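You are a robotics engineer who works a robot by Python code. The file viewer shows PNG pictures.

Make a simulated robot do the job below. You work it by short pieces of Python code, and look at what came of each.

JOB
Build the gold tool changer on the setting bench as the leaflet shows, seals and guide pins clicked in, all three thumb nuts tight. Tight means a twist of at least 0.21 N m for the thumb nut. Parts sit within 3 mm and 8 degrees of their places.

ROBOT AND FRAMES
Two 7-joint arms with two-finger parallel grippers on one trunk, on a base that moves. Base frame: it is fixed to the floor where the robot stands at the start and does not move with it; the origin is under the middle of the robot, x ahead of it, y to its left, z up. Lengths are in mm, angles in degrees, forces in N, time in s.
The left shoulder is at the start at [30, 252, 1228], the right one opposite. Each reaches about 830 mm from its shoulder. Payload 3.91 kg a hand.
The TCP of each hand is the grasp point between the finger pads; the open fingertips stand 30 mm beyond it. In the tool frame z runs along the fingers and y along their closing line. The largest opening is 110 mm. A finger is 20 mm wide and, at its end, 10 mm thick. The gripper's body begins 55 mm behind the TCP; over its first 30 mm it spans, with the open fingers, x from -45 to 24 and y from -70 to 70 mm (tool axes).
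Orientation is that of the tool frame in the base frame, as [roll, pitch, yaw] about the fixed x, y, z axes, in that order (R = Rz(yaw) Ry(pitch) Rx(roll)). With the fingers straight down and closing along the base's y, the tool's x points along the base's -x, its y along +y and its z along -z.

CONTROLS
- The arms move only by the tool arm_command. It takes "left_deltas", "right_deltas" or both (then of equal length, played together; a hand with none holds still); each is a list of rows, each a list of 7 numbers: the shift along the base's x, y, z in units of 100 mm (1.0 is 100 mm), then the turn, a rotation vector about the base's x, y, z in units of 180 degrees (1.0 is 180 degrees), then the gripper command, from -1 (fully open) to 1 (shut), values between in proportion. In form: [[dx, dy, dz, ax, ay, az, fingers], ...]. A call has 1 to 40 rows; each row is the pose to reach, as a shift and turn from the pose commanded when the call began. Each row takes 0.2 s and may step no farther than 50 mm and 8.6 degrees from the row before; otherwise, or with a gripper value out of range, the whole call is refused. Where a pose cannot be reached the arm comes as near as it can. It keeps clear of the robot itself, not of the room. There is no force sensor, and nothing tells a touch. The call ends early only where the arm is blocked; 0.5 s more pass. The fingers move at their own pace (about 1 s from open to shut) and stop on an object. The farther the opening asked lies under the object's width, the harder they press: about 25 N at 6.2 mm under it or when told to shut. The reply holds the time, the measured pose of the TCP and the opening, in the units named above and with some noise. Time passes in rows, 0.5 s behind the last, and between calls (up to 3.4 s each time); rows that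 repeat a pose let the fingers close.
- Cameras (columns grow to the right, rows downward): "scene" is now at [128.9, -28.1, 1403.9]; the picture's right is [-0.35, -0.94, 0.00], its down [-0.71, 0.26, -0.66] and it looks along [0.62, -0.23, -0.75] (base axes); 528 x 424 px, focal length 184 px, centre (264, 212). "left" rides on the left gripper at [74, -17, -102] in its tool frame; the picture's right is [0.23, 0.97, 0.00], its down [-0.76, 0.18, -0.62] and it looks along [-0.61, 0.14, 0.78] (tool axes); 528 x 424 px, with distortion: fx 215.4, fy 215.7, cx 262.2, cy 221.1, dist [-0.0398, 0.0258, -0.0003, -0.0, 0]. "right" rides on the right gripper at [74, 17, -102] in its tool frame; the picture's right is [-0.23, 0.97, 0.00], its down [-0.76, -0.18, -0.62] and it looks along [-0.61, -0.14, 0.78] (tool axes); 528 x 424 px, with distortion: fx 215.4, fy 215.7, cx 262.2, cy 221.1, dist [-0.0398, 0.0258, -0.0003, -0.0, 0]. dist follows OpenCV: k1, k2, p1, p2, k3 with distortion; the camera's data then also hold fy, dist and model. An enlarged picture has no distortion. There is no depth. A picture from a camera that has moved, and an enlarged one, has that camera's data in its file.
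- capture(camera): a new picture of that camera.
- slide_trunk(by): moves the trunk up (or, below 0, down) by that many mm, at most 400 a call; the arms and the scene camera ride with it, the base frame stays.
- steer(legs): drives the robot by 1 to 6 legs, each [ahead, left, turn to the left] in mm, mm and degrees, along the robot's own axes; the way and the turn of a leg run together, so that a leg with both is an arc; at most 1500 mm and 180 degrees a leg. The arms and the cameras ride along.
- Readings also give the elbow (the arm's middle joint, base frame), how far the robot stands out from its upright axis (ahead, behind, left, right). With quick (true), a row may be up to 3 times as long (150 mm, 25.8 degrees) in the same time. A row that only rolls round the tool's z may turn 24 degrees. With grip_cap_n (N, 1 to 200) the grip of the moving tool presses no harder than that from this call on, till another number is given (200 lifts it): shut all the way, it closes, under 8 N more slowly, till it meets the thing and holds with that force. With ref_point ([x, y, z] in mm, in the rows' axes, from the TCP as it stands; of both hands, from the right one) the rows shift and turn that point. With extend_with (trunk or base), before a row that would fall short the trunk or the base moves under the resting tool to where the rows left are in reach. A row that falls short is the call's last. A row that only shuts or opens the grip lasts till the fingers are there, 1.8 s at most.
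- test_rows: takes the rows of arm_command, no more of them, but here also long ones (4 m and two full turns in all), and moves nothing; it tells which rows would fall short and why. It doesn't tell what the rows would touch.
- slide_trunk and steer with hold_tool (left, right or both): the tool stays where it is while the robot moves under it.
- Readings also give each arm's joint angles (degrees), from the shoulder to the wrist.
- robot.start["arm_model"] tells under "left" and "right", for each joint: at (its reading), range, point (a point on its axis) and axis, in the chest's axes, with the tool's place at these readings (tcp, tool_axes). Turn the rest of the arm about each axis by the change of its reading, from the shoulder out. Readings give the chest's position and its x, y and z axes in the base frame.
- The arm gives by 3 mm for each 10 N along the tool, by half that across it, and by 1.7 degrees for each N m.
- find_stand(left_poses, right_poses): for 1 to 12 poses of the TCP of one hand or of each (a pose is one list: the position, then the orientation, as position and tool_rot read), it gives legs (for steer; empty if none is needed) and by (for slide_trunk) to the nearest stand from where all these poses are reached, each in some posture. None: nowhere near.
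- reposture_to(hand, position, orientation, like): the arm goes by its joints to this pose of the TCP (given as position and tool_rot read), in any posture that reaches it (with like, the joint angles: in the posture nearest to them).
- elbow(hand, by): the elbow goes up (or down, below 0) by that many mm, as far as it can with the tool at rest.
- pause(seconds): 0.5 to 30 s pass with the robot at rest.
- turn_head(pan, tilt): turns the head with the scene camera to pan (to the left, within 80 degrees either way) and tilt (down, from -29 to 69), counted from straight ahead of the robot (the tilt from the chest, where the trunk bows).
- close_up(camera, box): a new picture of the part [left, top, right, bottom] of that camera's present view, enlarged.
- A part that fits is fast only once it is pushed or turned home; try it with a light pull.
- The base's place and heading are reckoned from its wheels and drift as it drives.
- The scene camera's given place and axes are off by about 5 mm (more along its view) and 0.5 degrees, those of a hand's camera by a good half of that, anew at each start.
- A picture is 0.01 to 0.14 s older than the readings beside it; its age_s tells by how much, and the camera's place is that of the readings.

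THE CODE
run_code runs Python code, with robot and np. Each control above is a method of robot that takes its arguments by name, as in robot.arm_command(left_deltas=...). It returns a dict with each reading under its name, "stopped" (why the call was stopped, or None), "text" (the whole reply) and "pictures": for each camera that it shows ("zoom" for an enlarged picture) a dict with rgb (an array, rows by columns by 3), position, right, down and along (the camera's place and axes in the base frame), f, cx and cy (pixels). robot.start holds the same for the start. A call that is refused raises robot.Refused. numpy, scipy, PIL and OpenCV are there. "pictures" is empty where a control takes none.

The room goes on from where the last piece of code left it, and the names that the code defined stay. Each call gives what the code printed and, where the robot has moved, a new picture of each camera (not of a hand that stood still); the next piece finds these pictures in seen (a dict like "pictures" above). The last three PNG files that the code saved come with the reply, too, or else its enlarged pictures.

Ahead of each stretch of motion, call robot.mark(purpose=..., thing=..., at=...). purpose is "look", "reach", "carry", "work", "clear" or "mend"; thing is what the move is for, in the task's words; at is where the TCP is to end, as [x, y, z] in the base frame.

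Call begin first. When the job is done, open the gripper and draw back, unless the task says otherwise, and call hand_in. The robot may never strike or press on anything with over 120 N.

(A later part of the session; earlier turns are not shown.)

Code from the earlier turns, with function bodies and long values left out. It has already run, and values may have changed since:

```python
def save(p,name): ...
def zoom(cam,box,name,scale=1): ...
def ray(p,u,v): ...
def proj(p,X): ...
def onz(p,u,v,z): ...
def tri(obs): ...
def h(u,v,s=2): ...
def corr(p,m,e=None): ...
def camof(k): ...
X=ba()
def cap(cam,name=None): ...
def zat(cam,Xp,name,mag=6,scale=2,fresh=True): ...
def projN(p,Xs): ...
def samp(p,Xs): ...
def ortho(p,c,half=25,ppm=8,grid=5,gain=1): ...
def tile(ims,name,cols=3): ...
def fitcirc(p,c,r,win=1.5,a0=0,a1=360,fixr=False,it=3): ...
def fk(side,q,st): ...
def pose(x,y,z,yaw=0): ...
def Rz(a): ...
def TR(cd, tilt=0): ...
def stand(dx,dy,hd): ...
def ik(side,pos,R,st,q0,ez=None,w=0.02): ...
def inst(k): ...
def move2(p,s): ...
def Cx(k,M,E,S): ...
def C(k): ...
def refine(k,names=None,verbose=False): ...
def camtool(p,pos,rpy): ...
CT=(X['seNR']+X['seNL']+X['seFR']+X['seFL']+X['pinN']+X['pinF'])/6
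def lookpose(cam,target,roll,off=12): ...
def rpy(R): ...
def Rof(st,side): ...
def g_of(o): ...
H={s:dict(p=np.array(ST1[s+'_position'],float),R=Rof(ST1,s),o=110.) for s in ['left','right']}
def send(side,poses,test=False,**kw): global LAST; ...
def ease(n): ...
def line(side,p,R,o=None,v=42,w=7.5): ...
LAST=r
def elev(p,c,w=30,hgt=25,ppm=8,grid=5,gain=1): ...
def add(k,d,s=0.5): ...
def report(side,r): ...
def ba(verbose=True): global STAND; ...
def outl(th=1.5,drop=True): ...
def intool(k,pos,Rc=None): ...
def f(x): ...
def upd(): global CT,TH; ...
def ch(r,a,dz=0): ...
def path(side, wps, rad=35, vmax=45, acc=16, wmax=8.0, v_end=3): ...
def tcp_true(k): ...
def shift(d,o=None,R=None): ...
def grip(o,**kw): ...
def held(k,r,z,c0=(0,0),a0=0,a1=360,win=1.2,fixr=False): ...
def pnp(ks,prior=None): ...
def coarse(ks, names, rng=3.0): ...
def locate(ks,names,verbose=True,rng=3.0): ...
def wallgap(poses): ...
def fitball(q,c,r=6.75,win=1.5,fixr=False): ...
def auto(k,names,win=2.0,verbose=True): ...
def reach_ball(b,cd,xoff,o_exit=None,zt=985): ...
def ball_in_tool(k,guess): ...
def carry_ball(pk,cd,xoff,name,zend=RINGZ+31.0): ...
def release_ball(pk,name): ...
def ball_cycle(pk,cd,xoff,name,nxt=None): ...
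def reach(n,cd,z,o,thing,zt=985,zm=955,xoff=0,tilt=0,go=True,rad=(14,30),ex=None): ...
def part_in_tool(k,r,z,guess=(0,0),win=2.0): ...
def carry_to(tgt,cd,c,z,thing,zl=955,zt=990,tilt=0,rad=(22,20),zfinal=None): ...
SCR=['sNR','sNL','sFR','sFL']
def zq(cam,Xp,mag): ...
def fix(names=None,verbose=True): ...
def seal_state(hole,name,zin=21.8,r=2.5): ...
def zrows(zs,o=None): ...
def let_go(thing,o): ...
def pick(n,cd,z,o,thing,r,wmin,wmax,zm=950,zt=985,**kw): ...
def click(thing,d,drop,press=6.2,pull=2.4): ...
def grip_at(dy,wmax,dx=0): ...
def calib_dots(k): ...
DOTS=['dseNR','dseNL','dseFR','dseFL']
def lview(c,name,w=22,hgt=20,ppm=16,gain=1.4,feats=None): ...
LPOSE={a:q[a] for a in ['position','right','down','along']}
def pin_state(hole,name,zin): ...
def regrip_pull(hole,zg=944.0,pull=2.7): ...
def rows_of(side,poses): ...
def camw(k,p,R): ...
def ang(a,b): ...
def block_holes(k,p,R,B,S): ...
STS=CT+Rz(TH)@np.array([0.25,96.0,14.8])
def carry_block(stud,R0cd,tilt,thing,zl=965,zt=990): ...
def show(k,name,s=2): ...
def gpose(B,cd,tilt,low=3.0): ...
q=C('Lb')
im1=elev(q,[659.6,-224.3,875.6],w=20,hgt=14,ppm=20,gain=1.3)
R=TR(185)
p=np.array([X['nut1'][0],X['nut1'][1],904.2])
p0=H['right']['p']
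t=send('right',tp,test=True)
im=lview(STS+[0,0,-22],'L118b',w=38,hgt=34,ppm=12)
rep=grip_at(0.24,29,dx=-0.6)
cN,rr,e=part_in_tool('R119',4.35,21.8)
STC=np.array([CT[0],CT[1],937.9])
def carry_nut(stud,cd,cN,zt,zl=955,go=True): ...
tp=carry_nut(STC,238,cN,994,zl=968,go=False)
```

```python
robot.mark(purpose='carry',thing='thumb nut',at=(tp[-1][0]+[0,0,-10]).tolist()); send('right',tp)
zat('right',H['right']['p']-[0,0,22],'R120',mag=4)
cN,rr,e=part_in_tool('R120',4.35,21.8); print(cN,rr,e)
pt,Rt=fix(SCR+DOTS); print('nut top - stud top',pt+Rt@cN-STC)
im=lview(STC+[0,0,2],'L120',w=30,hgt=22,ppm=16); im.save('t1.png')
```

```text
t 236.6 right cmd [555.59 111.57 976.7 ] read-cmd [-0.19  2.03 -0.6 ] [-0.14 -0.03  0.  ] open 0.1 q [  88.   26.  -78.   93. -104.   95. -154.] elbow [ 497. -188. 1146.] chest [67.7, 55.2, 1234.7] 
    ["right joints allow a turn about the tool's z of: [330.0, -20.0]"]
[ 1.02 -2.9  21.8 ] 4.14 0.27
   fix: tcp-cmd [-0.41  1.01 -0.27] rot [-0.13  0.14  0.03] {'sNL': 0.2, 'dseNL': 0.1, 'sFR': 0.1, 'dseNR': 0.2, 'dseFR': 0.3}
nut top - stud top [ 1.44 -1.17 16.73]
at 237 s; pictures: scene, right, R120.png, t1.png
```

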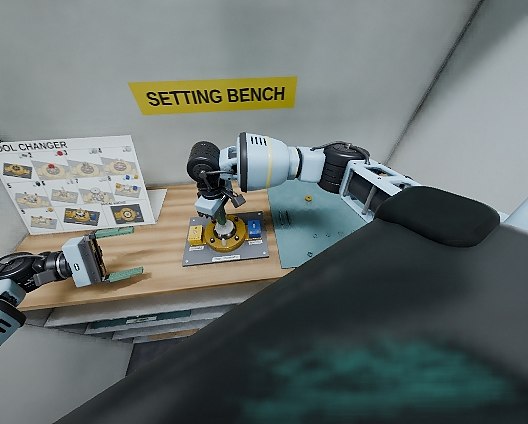

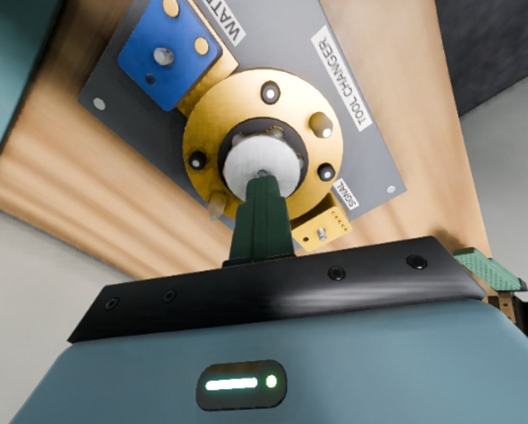

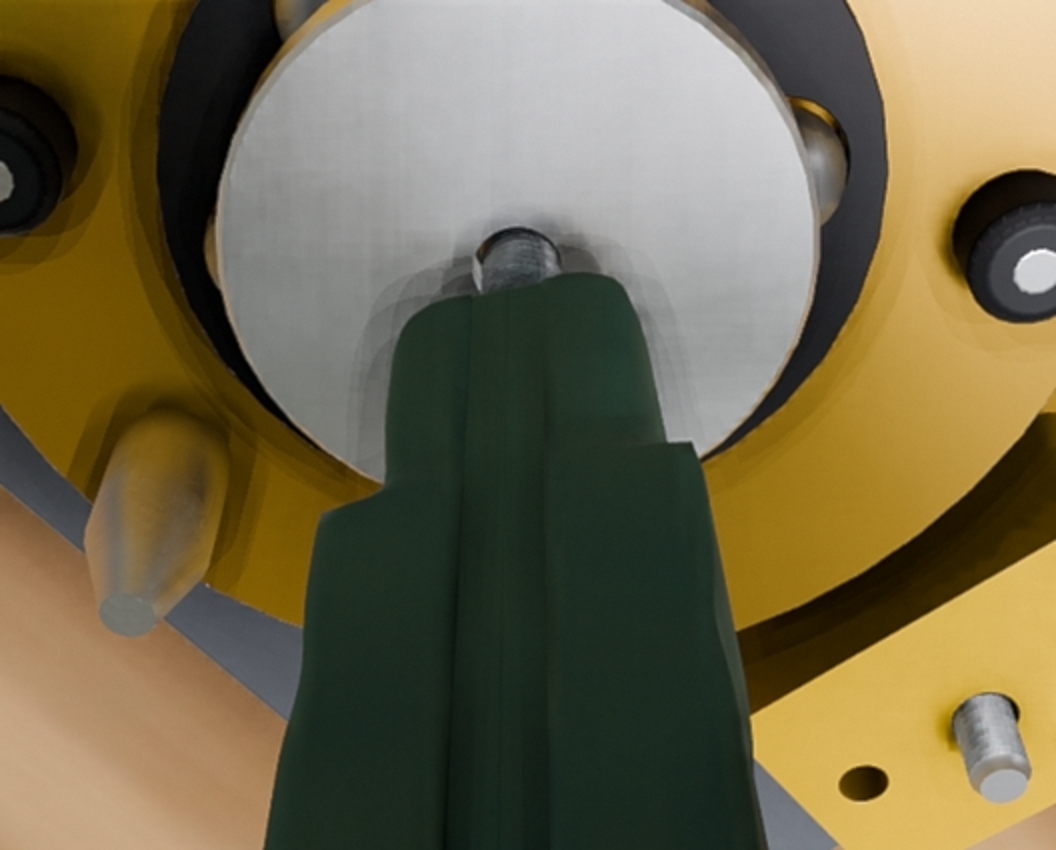

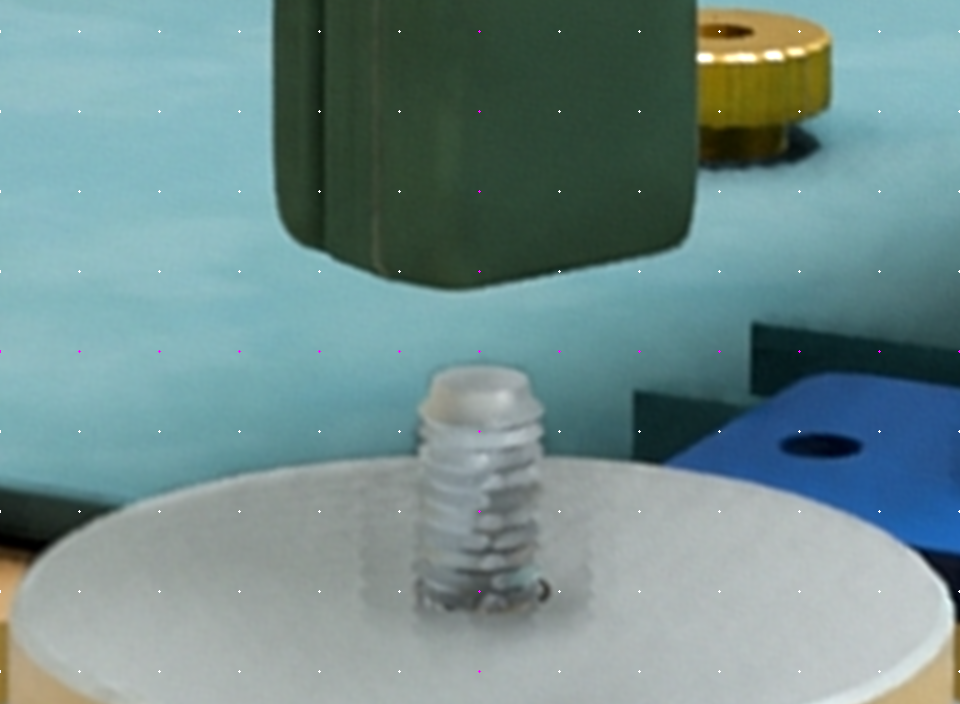

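```python
q=C('L120'); q.update(LPOSE)
ortho(q,[660,-225,882.4],half=40,ppm=10,grid=10).save('o1.png')
zat('scene',[660,-225,882],'S121',mag=6)
k='Lb'; q0=C(k); q0.update(LPOSE); ortho(q0,[660,-225,882.4],half=40,ppm=10,grid=10).save('o2.png')
print(LAST['text'])
```

```text
time: 236.6
left_position: [490.1, 368.5, 965.9]
left_tool_rot: [-105.4, -27.2, -161.5]
left_opening: 109.9
left_joint angles: [69.8, 39.5, -68.0, 68.5, -34.9, 70.6, -158.8]
left_elbow: [158.7, 557.8, 1082.3]
right_position: [555.4, 113.6, 976.1]
right_tool_rot: [-179.9, -0.1, -122.0]
right_opening: 0.1
right_joint angles: [88.2, 26.4, -78.1, 92.9, -104.5, 95.1, -154.1]
right_elbow: [497.3, -188.4, 1146.4]
right joints allow a turn about the tool's z of: [330.0, -20.0]
trunk travel left (down, up): [-482.0, 33.0]
robot x, y, heading: [55.9, 51.8, 20.0]
stands out: [587.0, 280.0, 517.0, 444.0]
chest position: [67.7, 55.2, 1234.7]
chest axes: [[0.9105, 0.3269, -0.2531], [-0.3379, 0.9412, 0.0], [0.2382, 0.0855, 0.9674]]
head pan, tilt: [-32.0, 49.9]
at 237 s; pictures: o1.png, S121.png, o2.png
```

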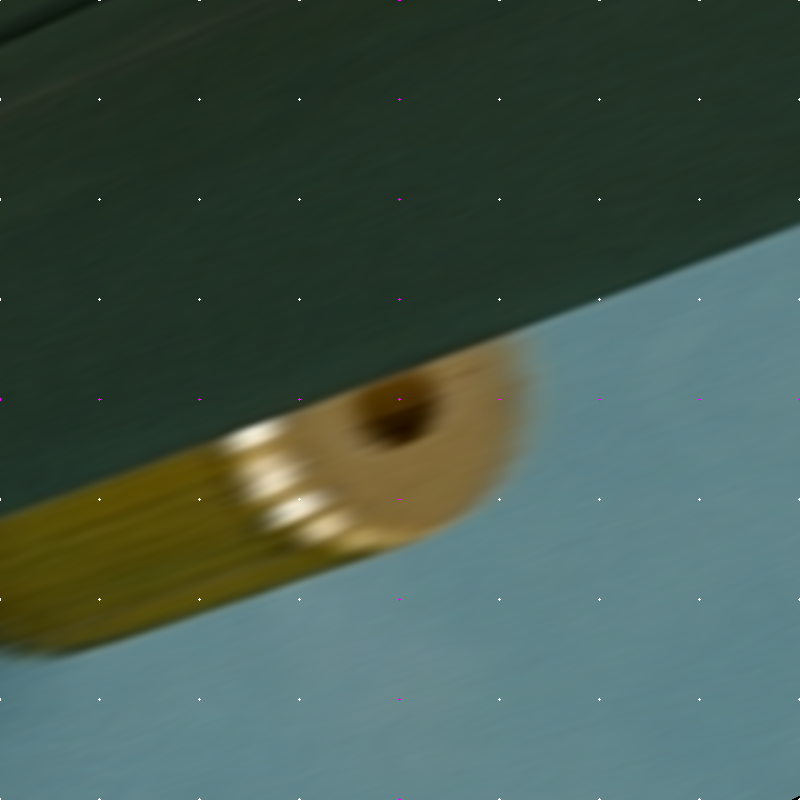

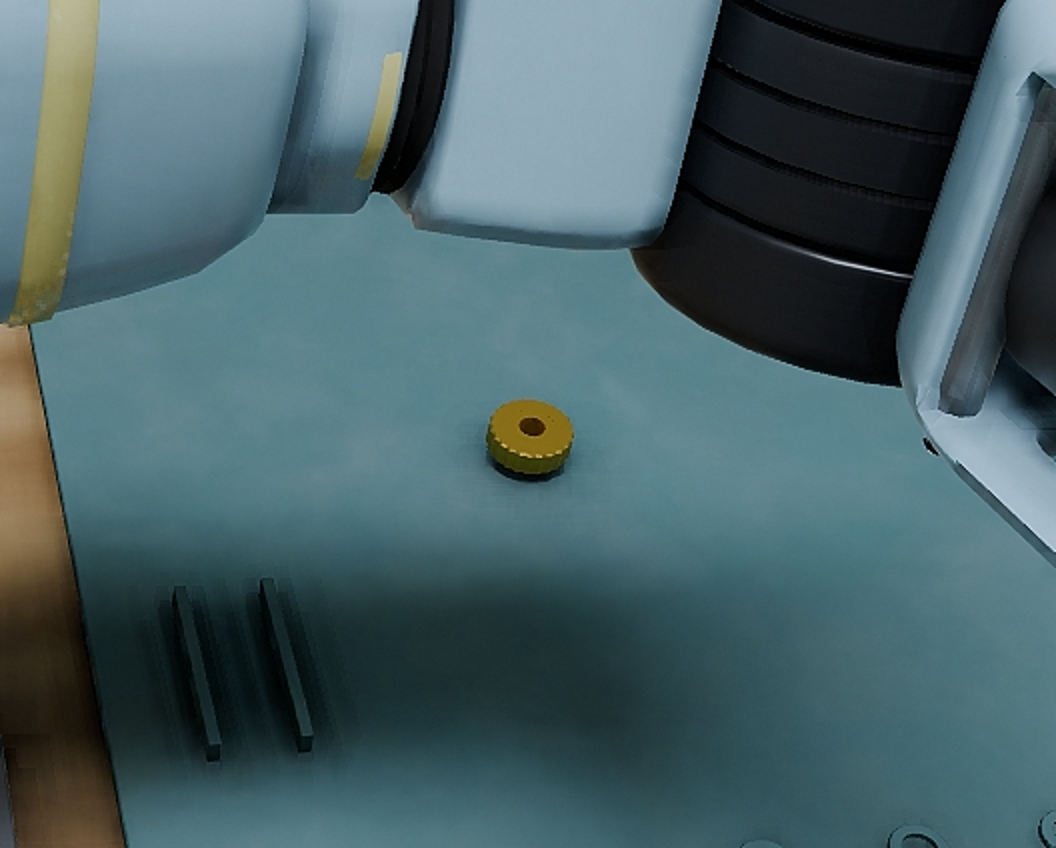

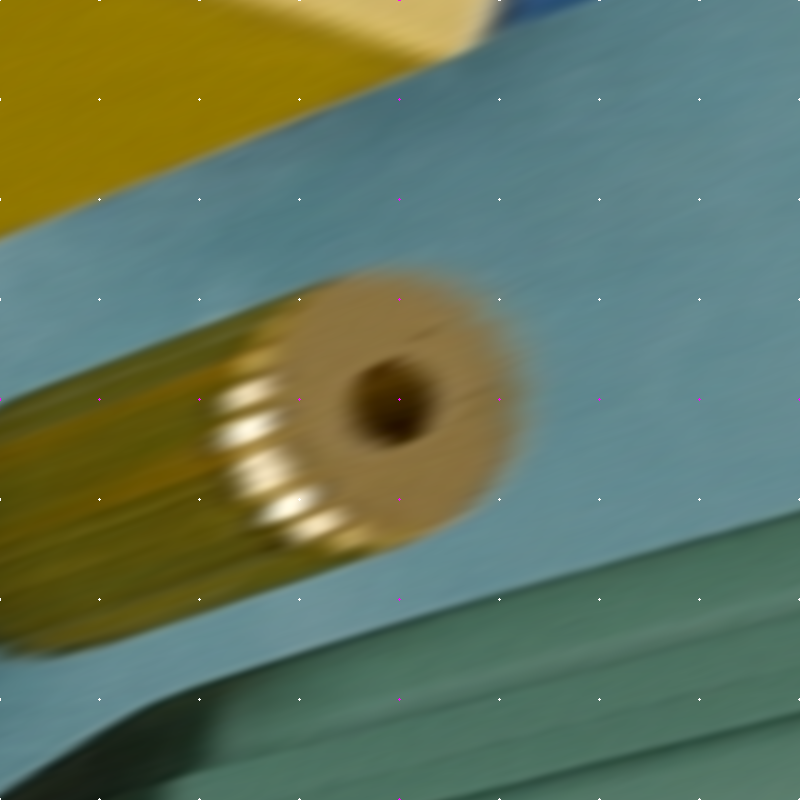

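```python
R=TR(195); p=np.array([660.6,-225.0,902.7]); p0=H['right']['p']
tp=path('right',[((p0[0]+12,p0[1]-38,984),Rz(-4.5)@H['right']['R'],41),((p[0],p[1],958),R,41),(p,None,None)],rad=[18,28],v_end=2)
t=send('right',tp,test=True); print(len(tp),wallgap(tp),t); assert t.startswith('every')
robot.mark(purpose='mend',thing='thumb nut',at=p.tolist()); send('right',tp)
zat('right',X['nut1'],'R122',mag=4)
c,rr,e=part_in_tool('R122',4.35,20.3); print(c,rr,e)
assert e<0.1 and abs(c[0])<3 and abs(c[1])<3
```

```text
13 115.7 every row is in reach
t 239.5 right cmd [ 660.6 -225.   902.7] read-cmd [-1.9  1.  -0.9] [0.14 0.25 0.2 ] open 41.1 q [  75.   64.  -72.   86. -102.   80. -155.] elbow [ 413. -398. 1154.] chest [67.8, 55.2, 1234.7] 
    ["right joints allow a turn about the tool's z of: [330.0, -10.0]"]
[-0.39 -0.11 20.3 ] 4.41 0.02
at 240 s; pictures: scene, right, R122.png
```

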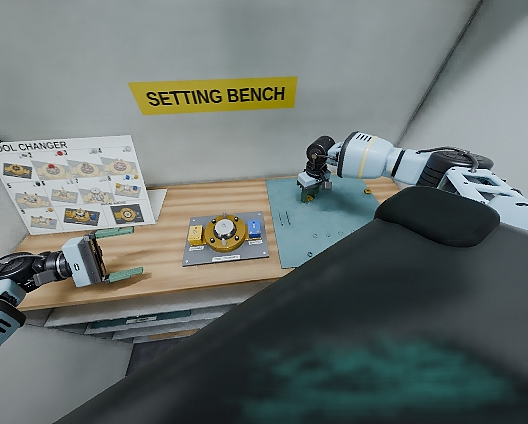

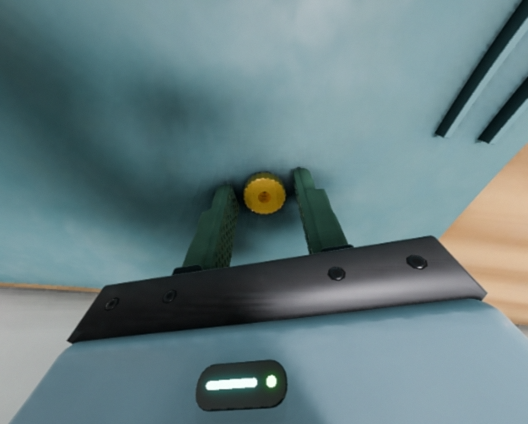

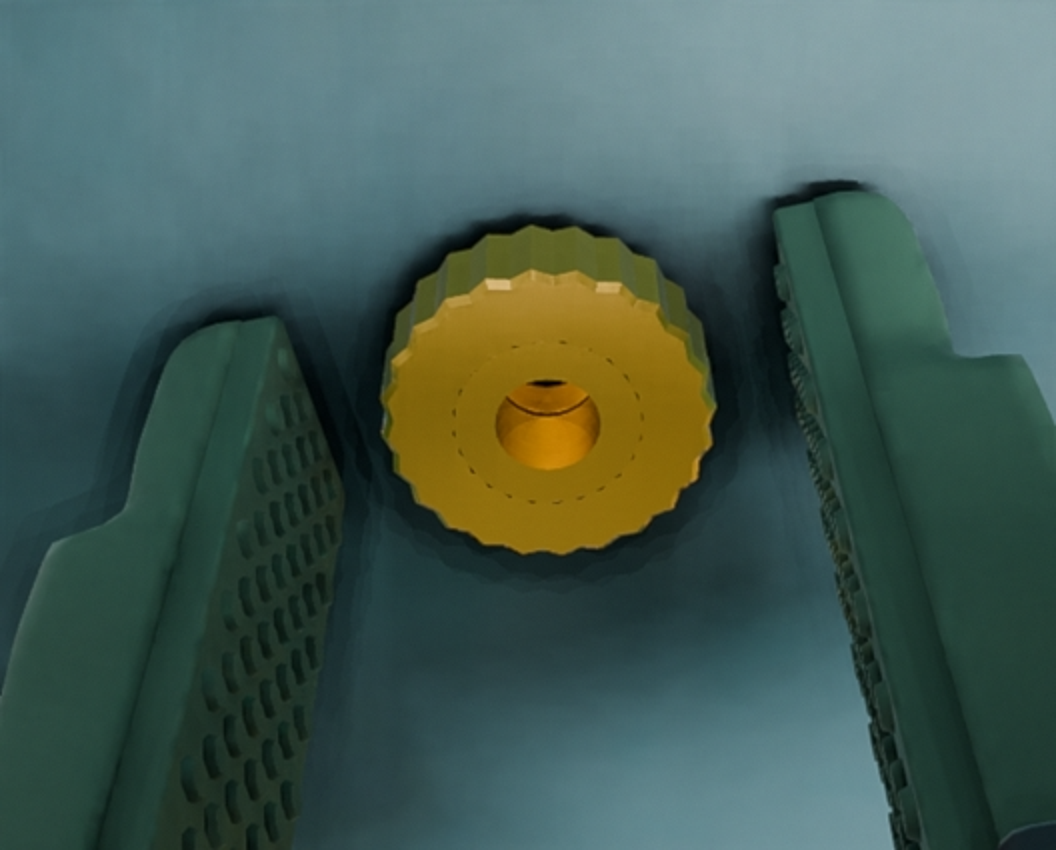

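```python
rep=grip(0)
assert 25<rep['right_opening']<29
zat('right',X['nut1'],'R123',mag=4); print(part_in_tool('R123',4.35,20.3))
z0=H['right']['p'][2]
rep=send('right',zrows([z0+1.5,z0+4,z0+7.5,z0+10]))
zat('right',X['nut1']+[0,0,10],'R124',mag=4); cN,rr,e=part_in_tool('R124',4.35,20.3); print(cN,rr,e)
im=lview(X['nut1'],'L124',w=36,hgt=22,ppm=12); im.save('t1.png')
```

```text
t 240.7 right cmd [ 660.6 -225.   902.7] read-cmd [-2.   1.  -0.7] [ 0.07  0.12 -0.1 ] open 27.3 q [  75.   64.  -72.   86. -102.   80. -155.] elbow [ 413. -398. 1154.] chest [67.7, 55.2, 1234.7] 
    ["right joints allow a turn about the tool's z of: [330.0, -10.0]"]
(array([-0.23, -0.14, 20.3 ]), 4.41, 0.01)
t 241.8 right cmd [ 660.6 -225.   912.7] read-cmd [-0.9  0.6 -2. ] [ 0.07  0.12 -0.2 ] open 27.2 q [  76.   65.  -72.   86. -101.   81. -155.] elbow [ 411. -398. 1156.] chest [67.7, 55.2, 1234.7] 
    ["right joints allow a turn about the tool's z of: [330.0, -10.0]"]
[-0.23 -0.13 20.3 ] 4.4 0.02
at 242 s; pictures: scene, right, R123.png, R124.png, t1.png
```

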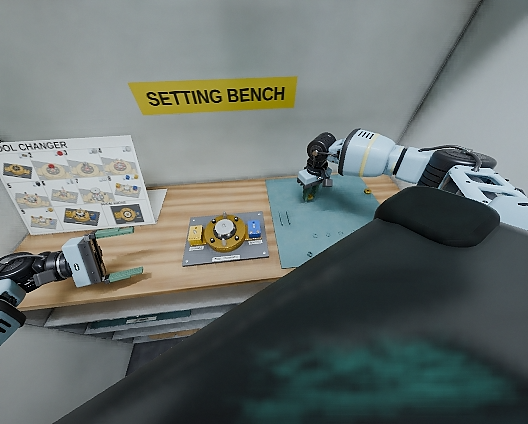

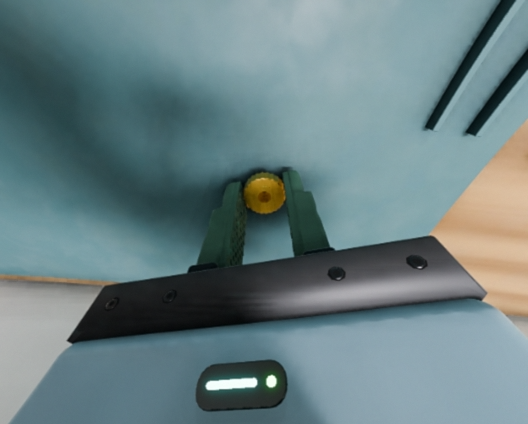

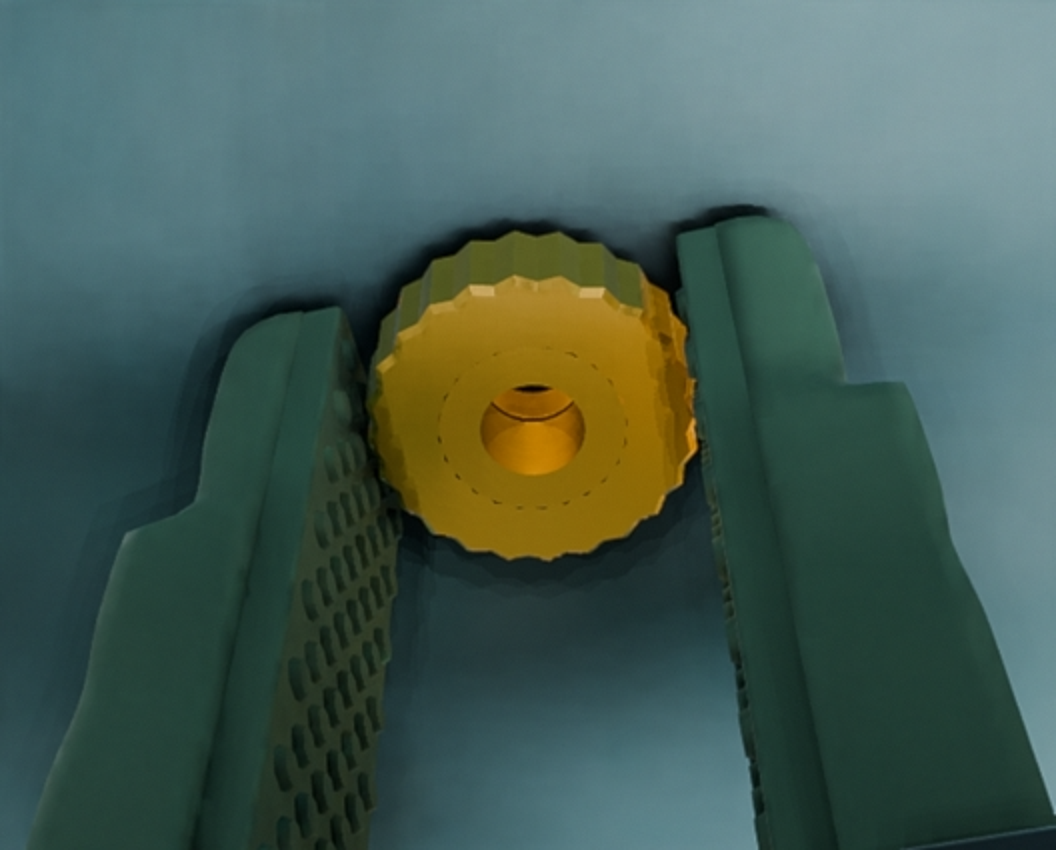

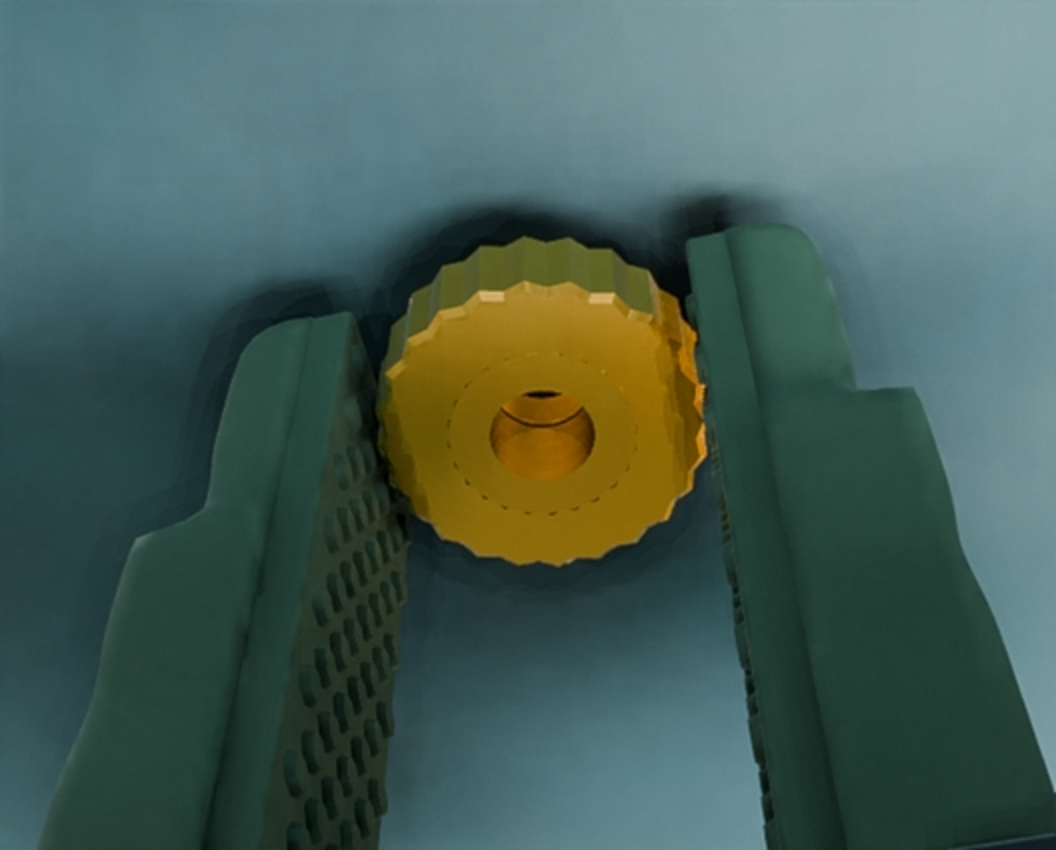

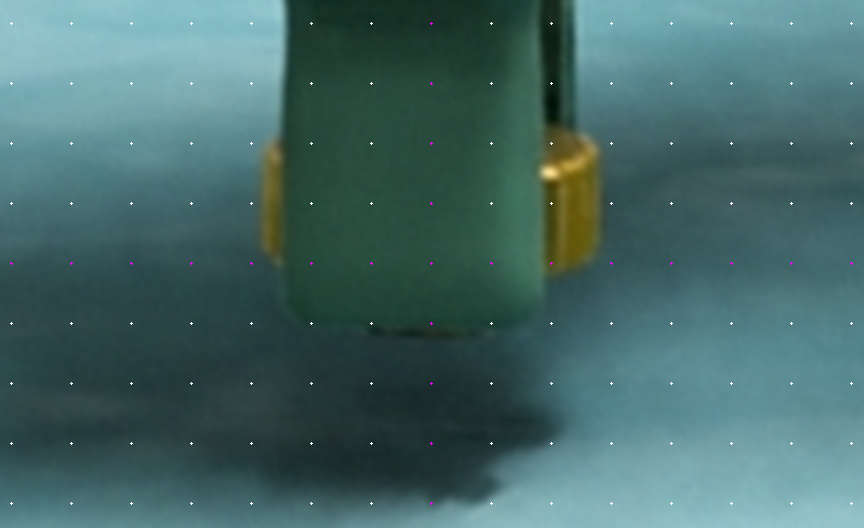

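```python
R=TR(244); p=STC+[0.4,-0.9,17]-R@cN; p0=H['right']['p']
tp=path('right',[((p0[0],p0[1]+5,955),None,None),((p[0],p[1],992),R,None),(p,None,None)],rad=[24,14],v_end=1.5,acc=10,vmax=38)
t=send('right',tp,test=True); print(p,len(tp),t); assert t.startswith('every')
robot.mark(purpose='carry',thing='thumb nut',at=(p+[0,0,-10]).tolist()); send('right',tp)
zat('right',H['right']['p']-[0,0,22],'R125',mag=4)
cN,rr,e=part_in_tool('R125',4.35,20.3); print(cN,rr,e)
pt,Rt=fix(SCR+DOTS); print('nut top - stud top',pt+Rt@cN-STC)
im=lview(STC+[0,0,2],'L125',w=30,hgt=22,ppm=16); im.save('t1.png')
```

```text
[555.79 110.25 975.2 ] 16 every row is in reach
t 245.4 right cmd [555.79 110.25 975.2 ] read-cmd [-1.69  0.35 -0.7 ] [ 0.18 -0.09  0.  ] open 27.2 q [  89.   27.  -78.   94. -104.   95. -160.] elbow [ 496. -191. 1144.] chest [69.7, 54.9, 1231.7] 
    ["right joints allow a turn about the tool's z of: [340.0, -10.0]"]
[-0.21 -0.11 20.3 ] 4.43 0.02
   fix: tcp-cmd [-0.61  0.75 -0.06] rot [ 0.04  0.11 -0.12] {'sNL': 0.2, 'dseNL': 0.1, 'sFR': 0.2, 'sFL': 0.1, 'dseFL': 0.2, 'dseNR': 0.1, 'dseFR': 0.3}
nut top - stud top [-0.28 -0.15 16.94]
at 245 s; pictures: scene, right, R125.png, t1.png
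```

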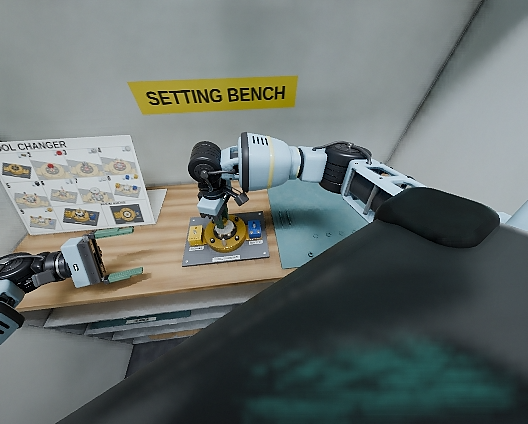

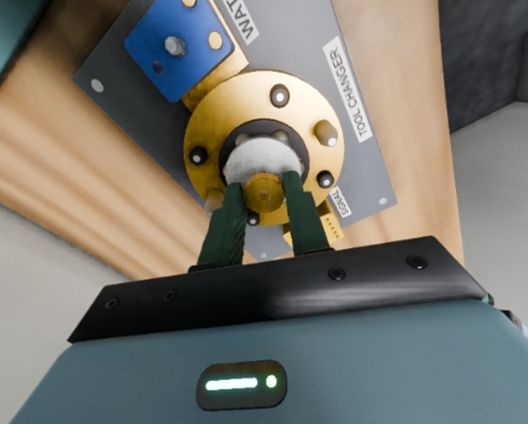

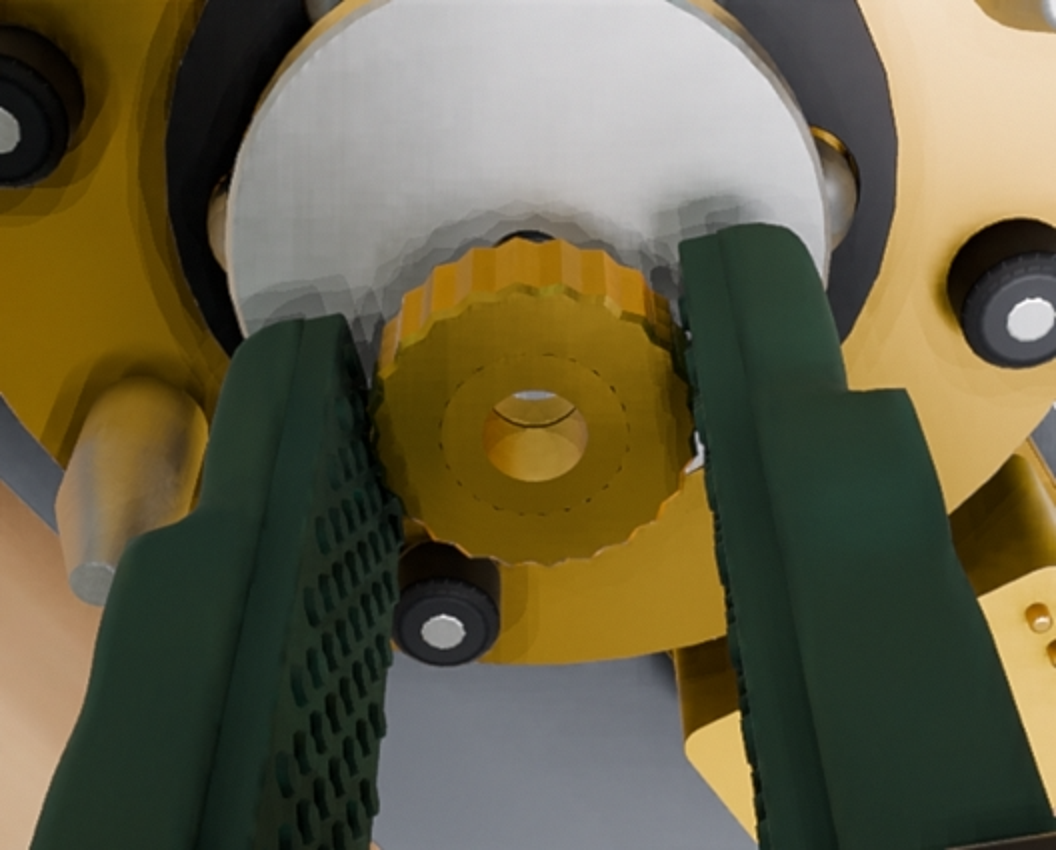

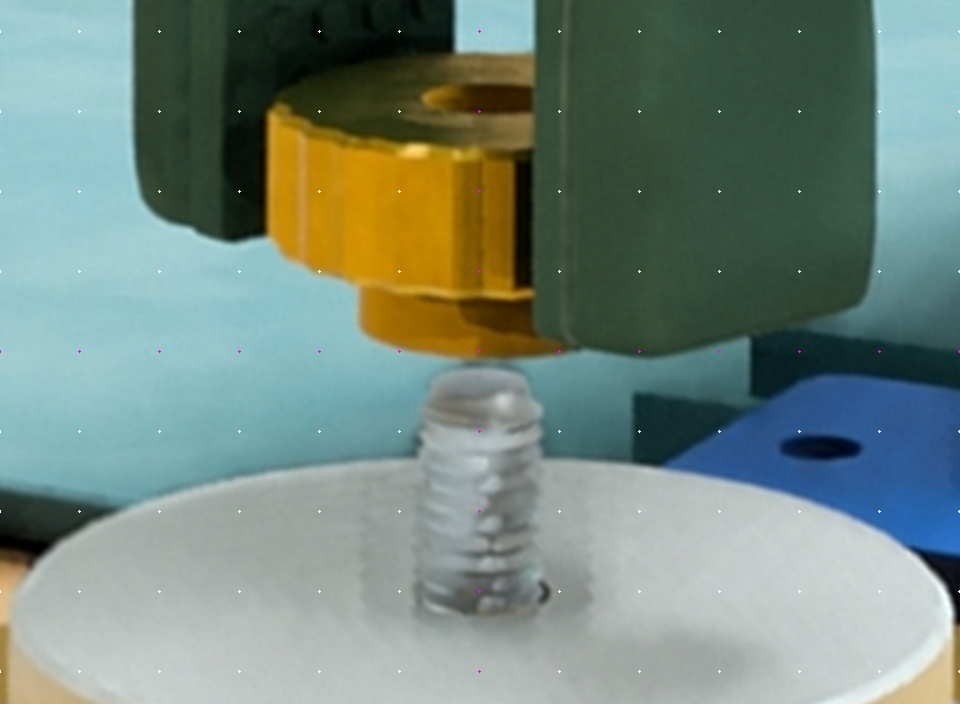

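```python
def nutstate(stud,name,zin=20.3,show=True):
    zat('right',H['right']['p']-[0,0,22],'R'+name,mag=4)
    c,rr,e=part_in_tool('R'+name,4.35,zin); pt,Rt=fix(SCR+DOTS); print('   nut in tool',c,rr,e,'top-stud',pt+Rt@c-stud)
    if show: lview(stud+[0,0,-3],'L'+name,w=30,hgt=22,ppm=16).save('t1.png')
    return pt,Rt,c
p=H['right']['p']+[0.45,0.15,0]; R=H['right']['R']
robot.mark(purpose='carry',thing='thumb nut',at=(p-[0,0,8]).tolist())
send('right',[(p-[0,0,d],R,0) for d in [1.5,3.5,5.5,7,8]])
pt,Rt,c=nutstate(STC,'126')
```

```text
t 246.7 right cmd [556.24 110.4  967.2 ] read-cmd [-0.84  0.    0.4 ] [0.22 0.   0.  ] open 27.2 q [  88.   27.  -79.   93. -105.   94. -160.] elbow [ 495. -192. 1144.] chest [69.7, 55.0, 1231.7] 
    ["right joints allow a turn about the tool's z of: [340.0, -10.0]"]
   fix: tcp-cmd [-0.51  0.3  -0.1 ] rot [ 0.09  0.11 -0.12] {'sNL': 0.2, 'dseNL': 0.0, 'sFR': 0.1, 'sFL': 0.6, 'dseFL': 0.4, 'dseNR': 0.4, 'dseFR': 0.3}
   nut in tool [-0.24 -0.12 20.3 ] 4.43 0.01 top-stud [ 0.3  -0.41  8.9 ]
at 247 s; pictures: scene, right, R126.png, t1.png
```

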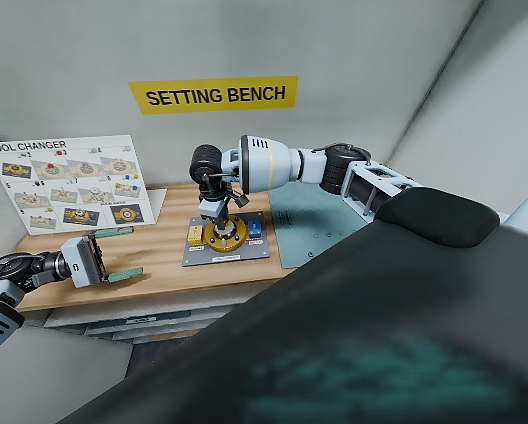

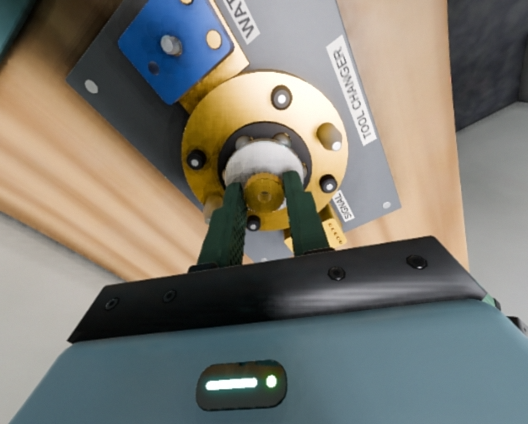

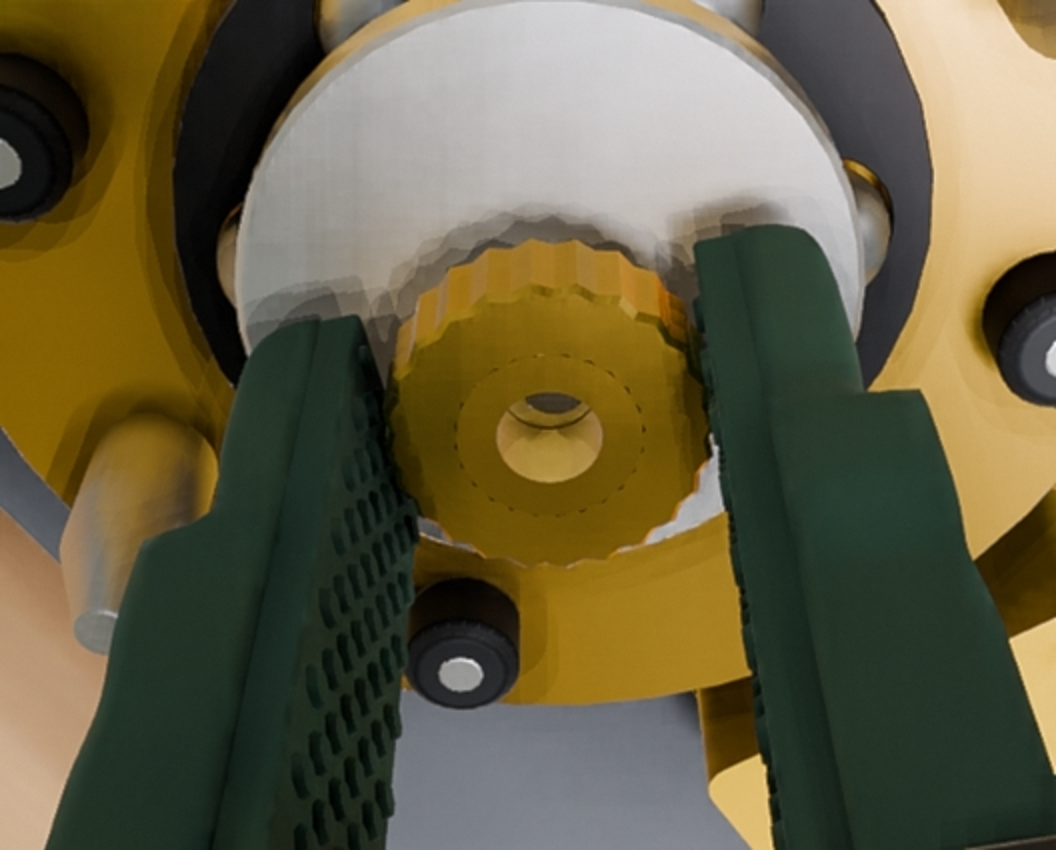

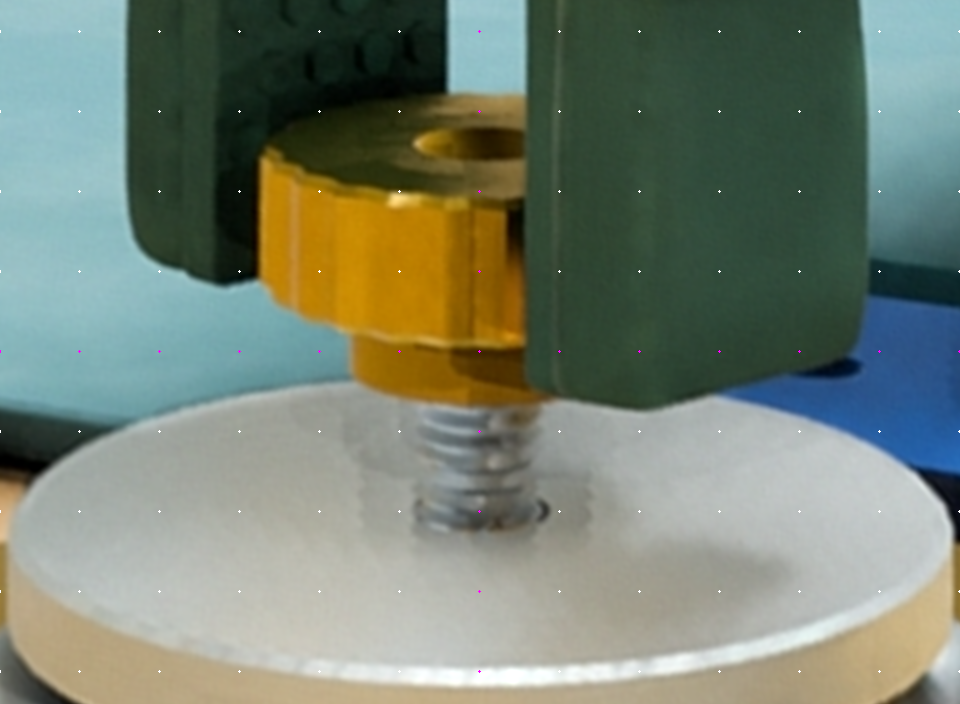

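```python
z0=H['right']['p'][2]
robot.mark(purpose='carry',thing='thumb nut',at=(H['right']['p']-[0,0,4.5]).tolist())
send('right',zrows([z0-1.5,z0-3.2,z0-4.5]))
pt,Rt,c=nutstate(STC,'127')
```

```text
t 247.5 right cmd [556.24 110.4  962.7 ] read-cmd [-0.94  0.3  -0.2 ] [0.22 0.   0.  ] open 27.3 q [  88.   27.  -79.   93. -105.   94. -160.] elbow [ 492. -188. 1140.] chest [69.6, 55.1, 1231.7] 
    ["right joints allow a turn about the tool's z of: [340.0, -10.0]"]
   fix: tcp-cmd [-0.62  0.78  0.71] rot [ 0.07  0.15 -0.1 ] {'sNL': 0.3, 'dseNL': 0.1, 'sFR': 0.2, 'dseNR': 0.2, 'dseFR': 0.2, 'dseFL': 0.1}
   nut in tool [-0.45 -0.09 20.3 ] 4.41 0.02 top-stud [0.23 0.26 5.21]
at 247 s; pictures: scene, right, R127.png, t1.png
```

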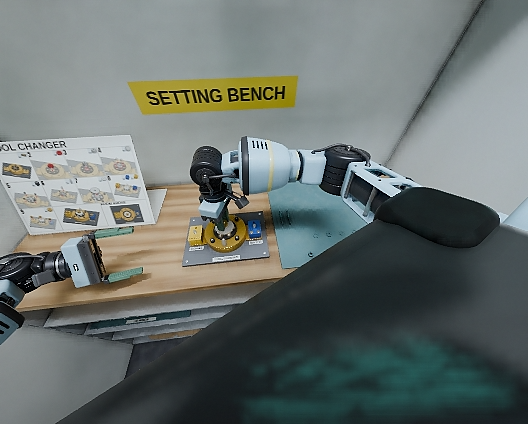

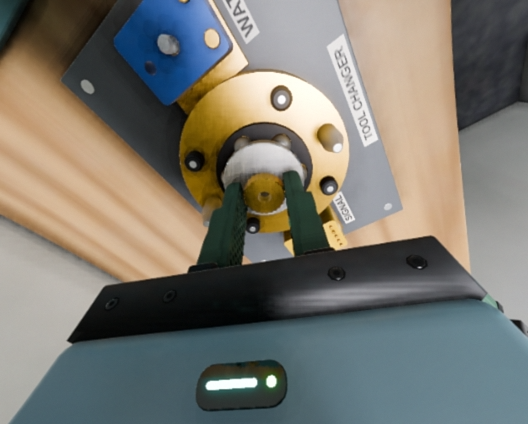

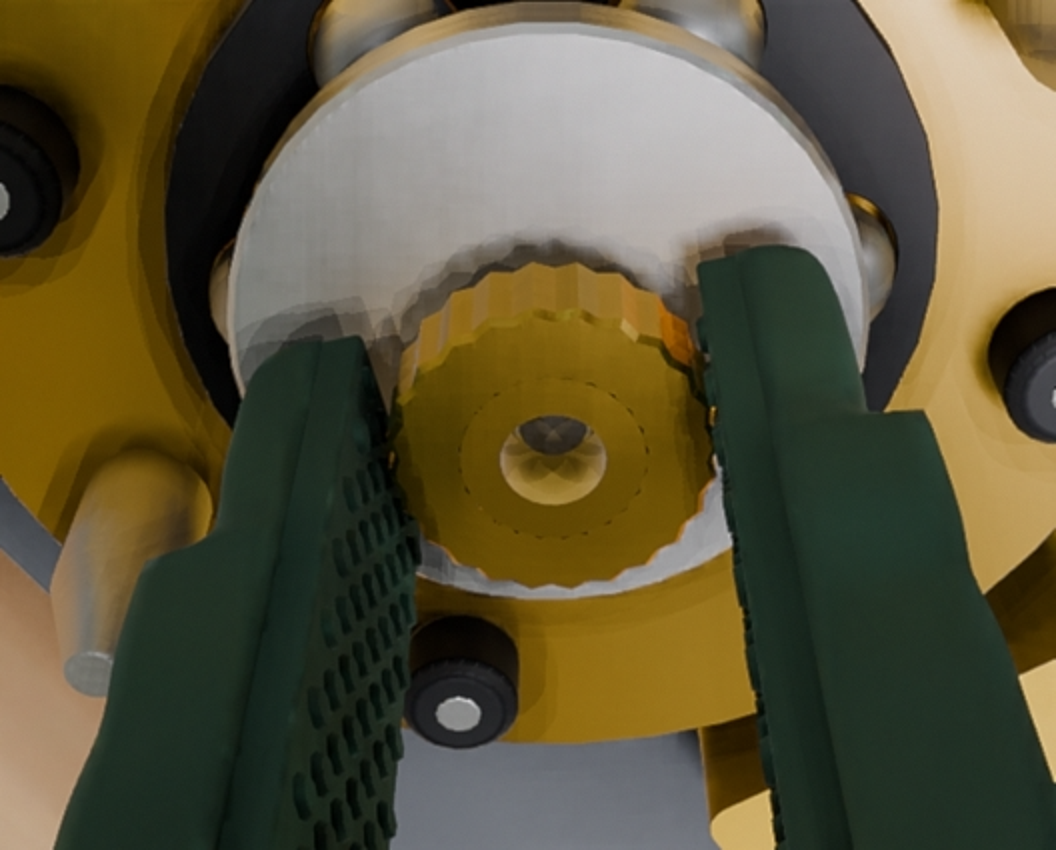

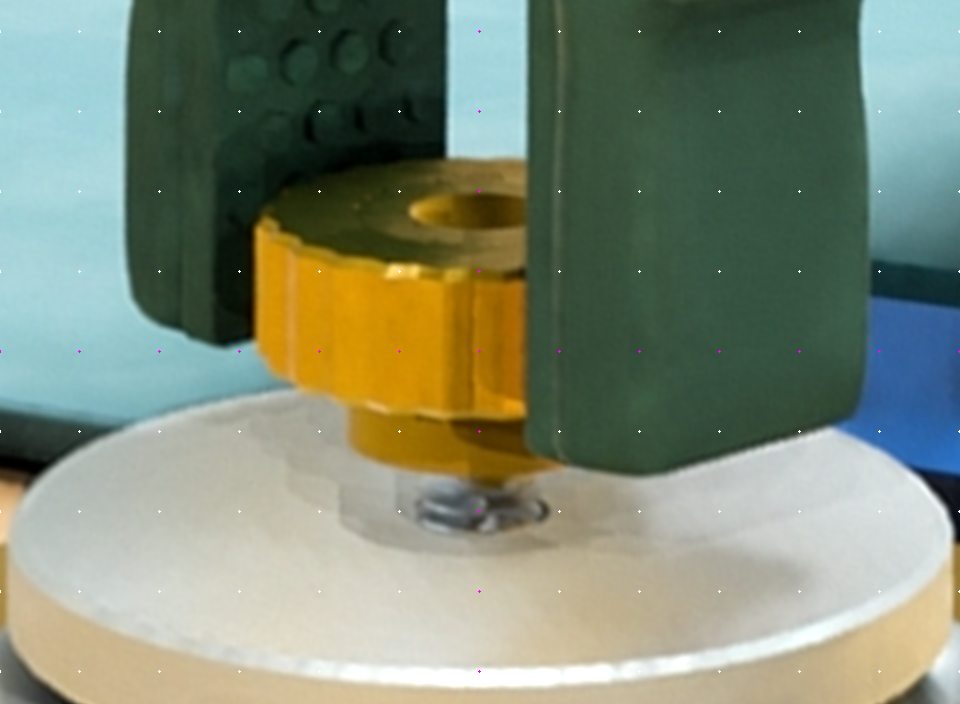

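```python
def cd_of(R): 
    return float(np.degrees(np.arctan2(R[1,0],R[0,0])))
def roll_poses(total,dz=0,step=23.5,o=None,dxy=(0,0),ramp=(0.45,),tail=(0.6,)):
    # total<0: clockwise from above
    n=int(np.ceil(abs(total)/step-sum(ramp)-sum(tail))); w=np.array(list(ramp)+[1]*max(n,0)+list(tail),float); f=np.cumsum(w)/w.sum()
    p0,R0=H['right']['p'],H['right']['R']
    return [(p0+np.array([dxy[0],dxy[1],dz])*t,Rz(total*t)@R0,H['right']['o'] if o is None else o) for t in f]
tp=roll_poses(-240,dz=-1.6)
try: print(len(tp),send('right',tp,test=True))
except Exception as ex: print('refused',ex)
print(np.round(rows_of('right',tp),3))
```

```text
12 every row is in reach
[[ 0.    0.   -0.    0.    0.   -0.05  1.  ]
 [ 0.    0.   -0.    0.    0.   -0.17  1.  ]
 [ 0.    0.   -0.    0.    0.   -0.3   1.  ]
 [ 0.    0.   -0.01  0.    0.   -0.42  1.  ]
 [ 0.    0.   -0.01 -0.   -0.   -0.54  1.  ]
 [ 0.    0.   -0.01 -0.   -0.   -0.66  1.  ]
 [ 0.    0.   -0.01 -0.   -0.   -0.78  1.  ]
 [ 0.    0.   -0.01 -0.   -0.   -0.9   1.  ]
 [ 0.    0.   -0.01  0.    0.   -1.02  1.  ]
 [ 0.    0.   -0.01  0.    0.   -1.14  1.  ]
 [ 0.    0.   -0.01  0.    0.   -1.26  1.  ]
 [ 0.    0.   -0.02  0.    0.   -1.33  1.  ]]
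at 247 s; pictures: scene
```

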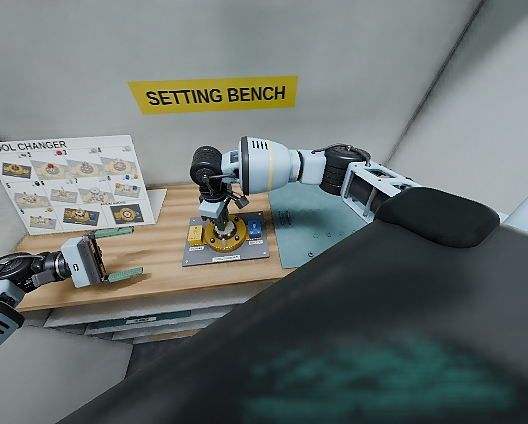

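```python
robot.mark(purpose='work',thing='thumb nut',at=tp[-1][0].tolist())
try: rep=send('right',tp,grip_cap_n=200); print(rep['stopped'])
except robot.Refused as ex: print('refused',ex)
pt,Rt,c=nutstate(STC,'128')
```

```text
t 250.3 right cmd [556.24 110.4  961.1 ] read-cmd [-0.04  2.    1.3 ] [ 0.21 -0.19  0.  ] open 26.9 q [  80.   25.  -68.   93. -113.  101.   77.] elbow [ 483. -185. 1103.] chest [67.7, 54.4, 1233.0] 
    ["right joints allow a turn about the tool's z of: [100.0, -250.0]"]
None
   fix: tcp-cmd [-0.59  0.74  1.44] rot [ 0.13 -0.23 -0.11] {'sNR': 0.1, 'sNL': 0.2, 'sFR': 0.1, 'sFL': 0.1, 'dseFR': 0.2, 'dseFL': 0.3}
   nut in tool [-0.38 -0.12 20.3 ] 4.41 0.02 top-stud [-0.26 -0.02  4.34]
at 250 s; pictures: scene, right, R128.png, t1.png
```

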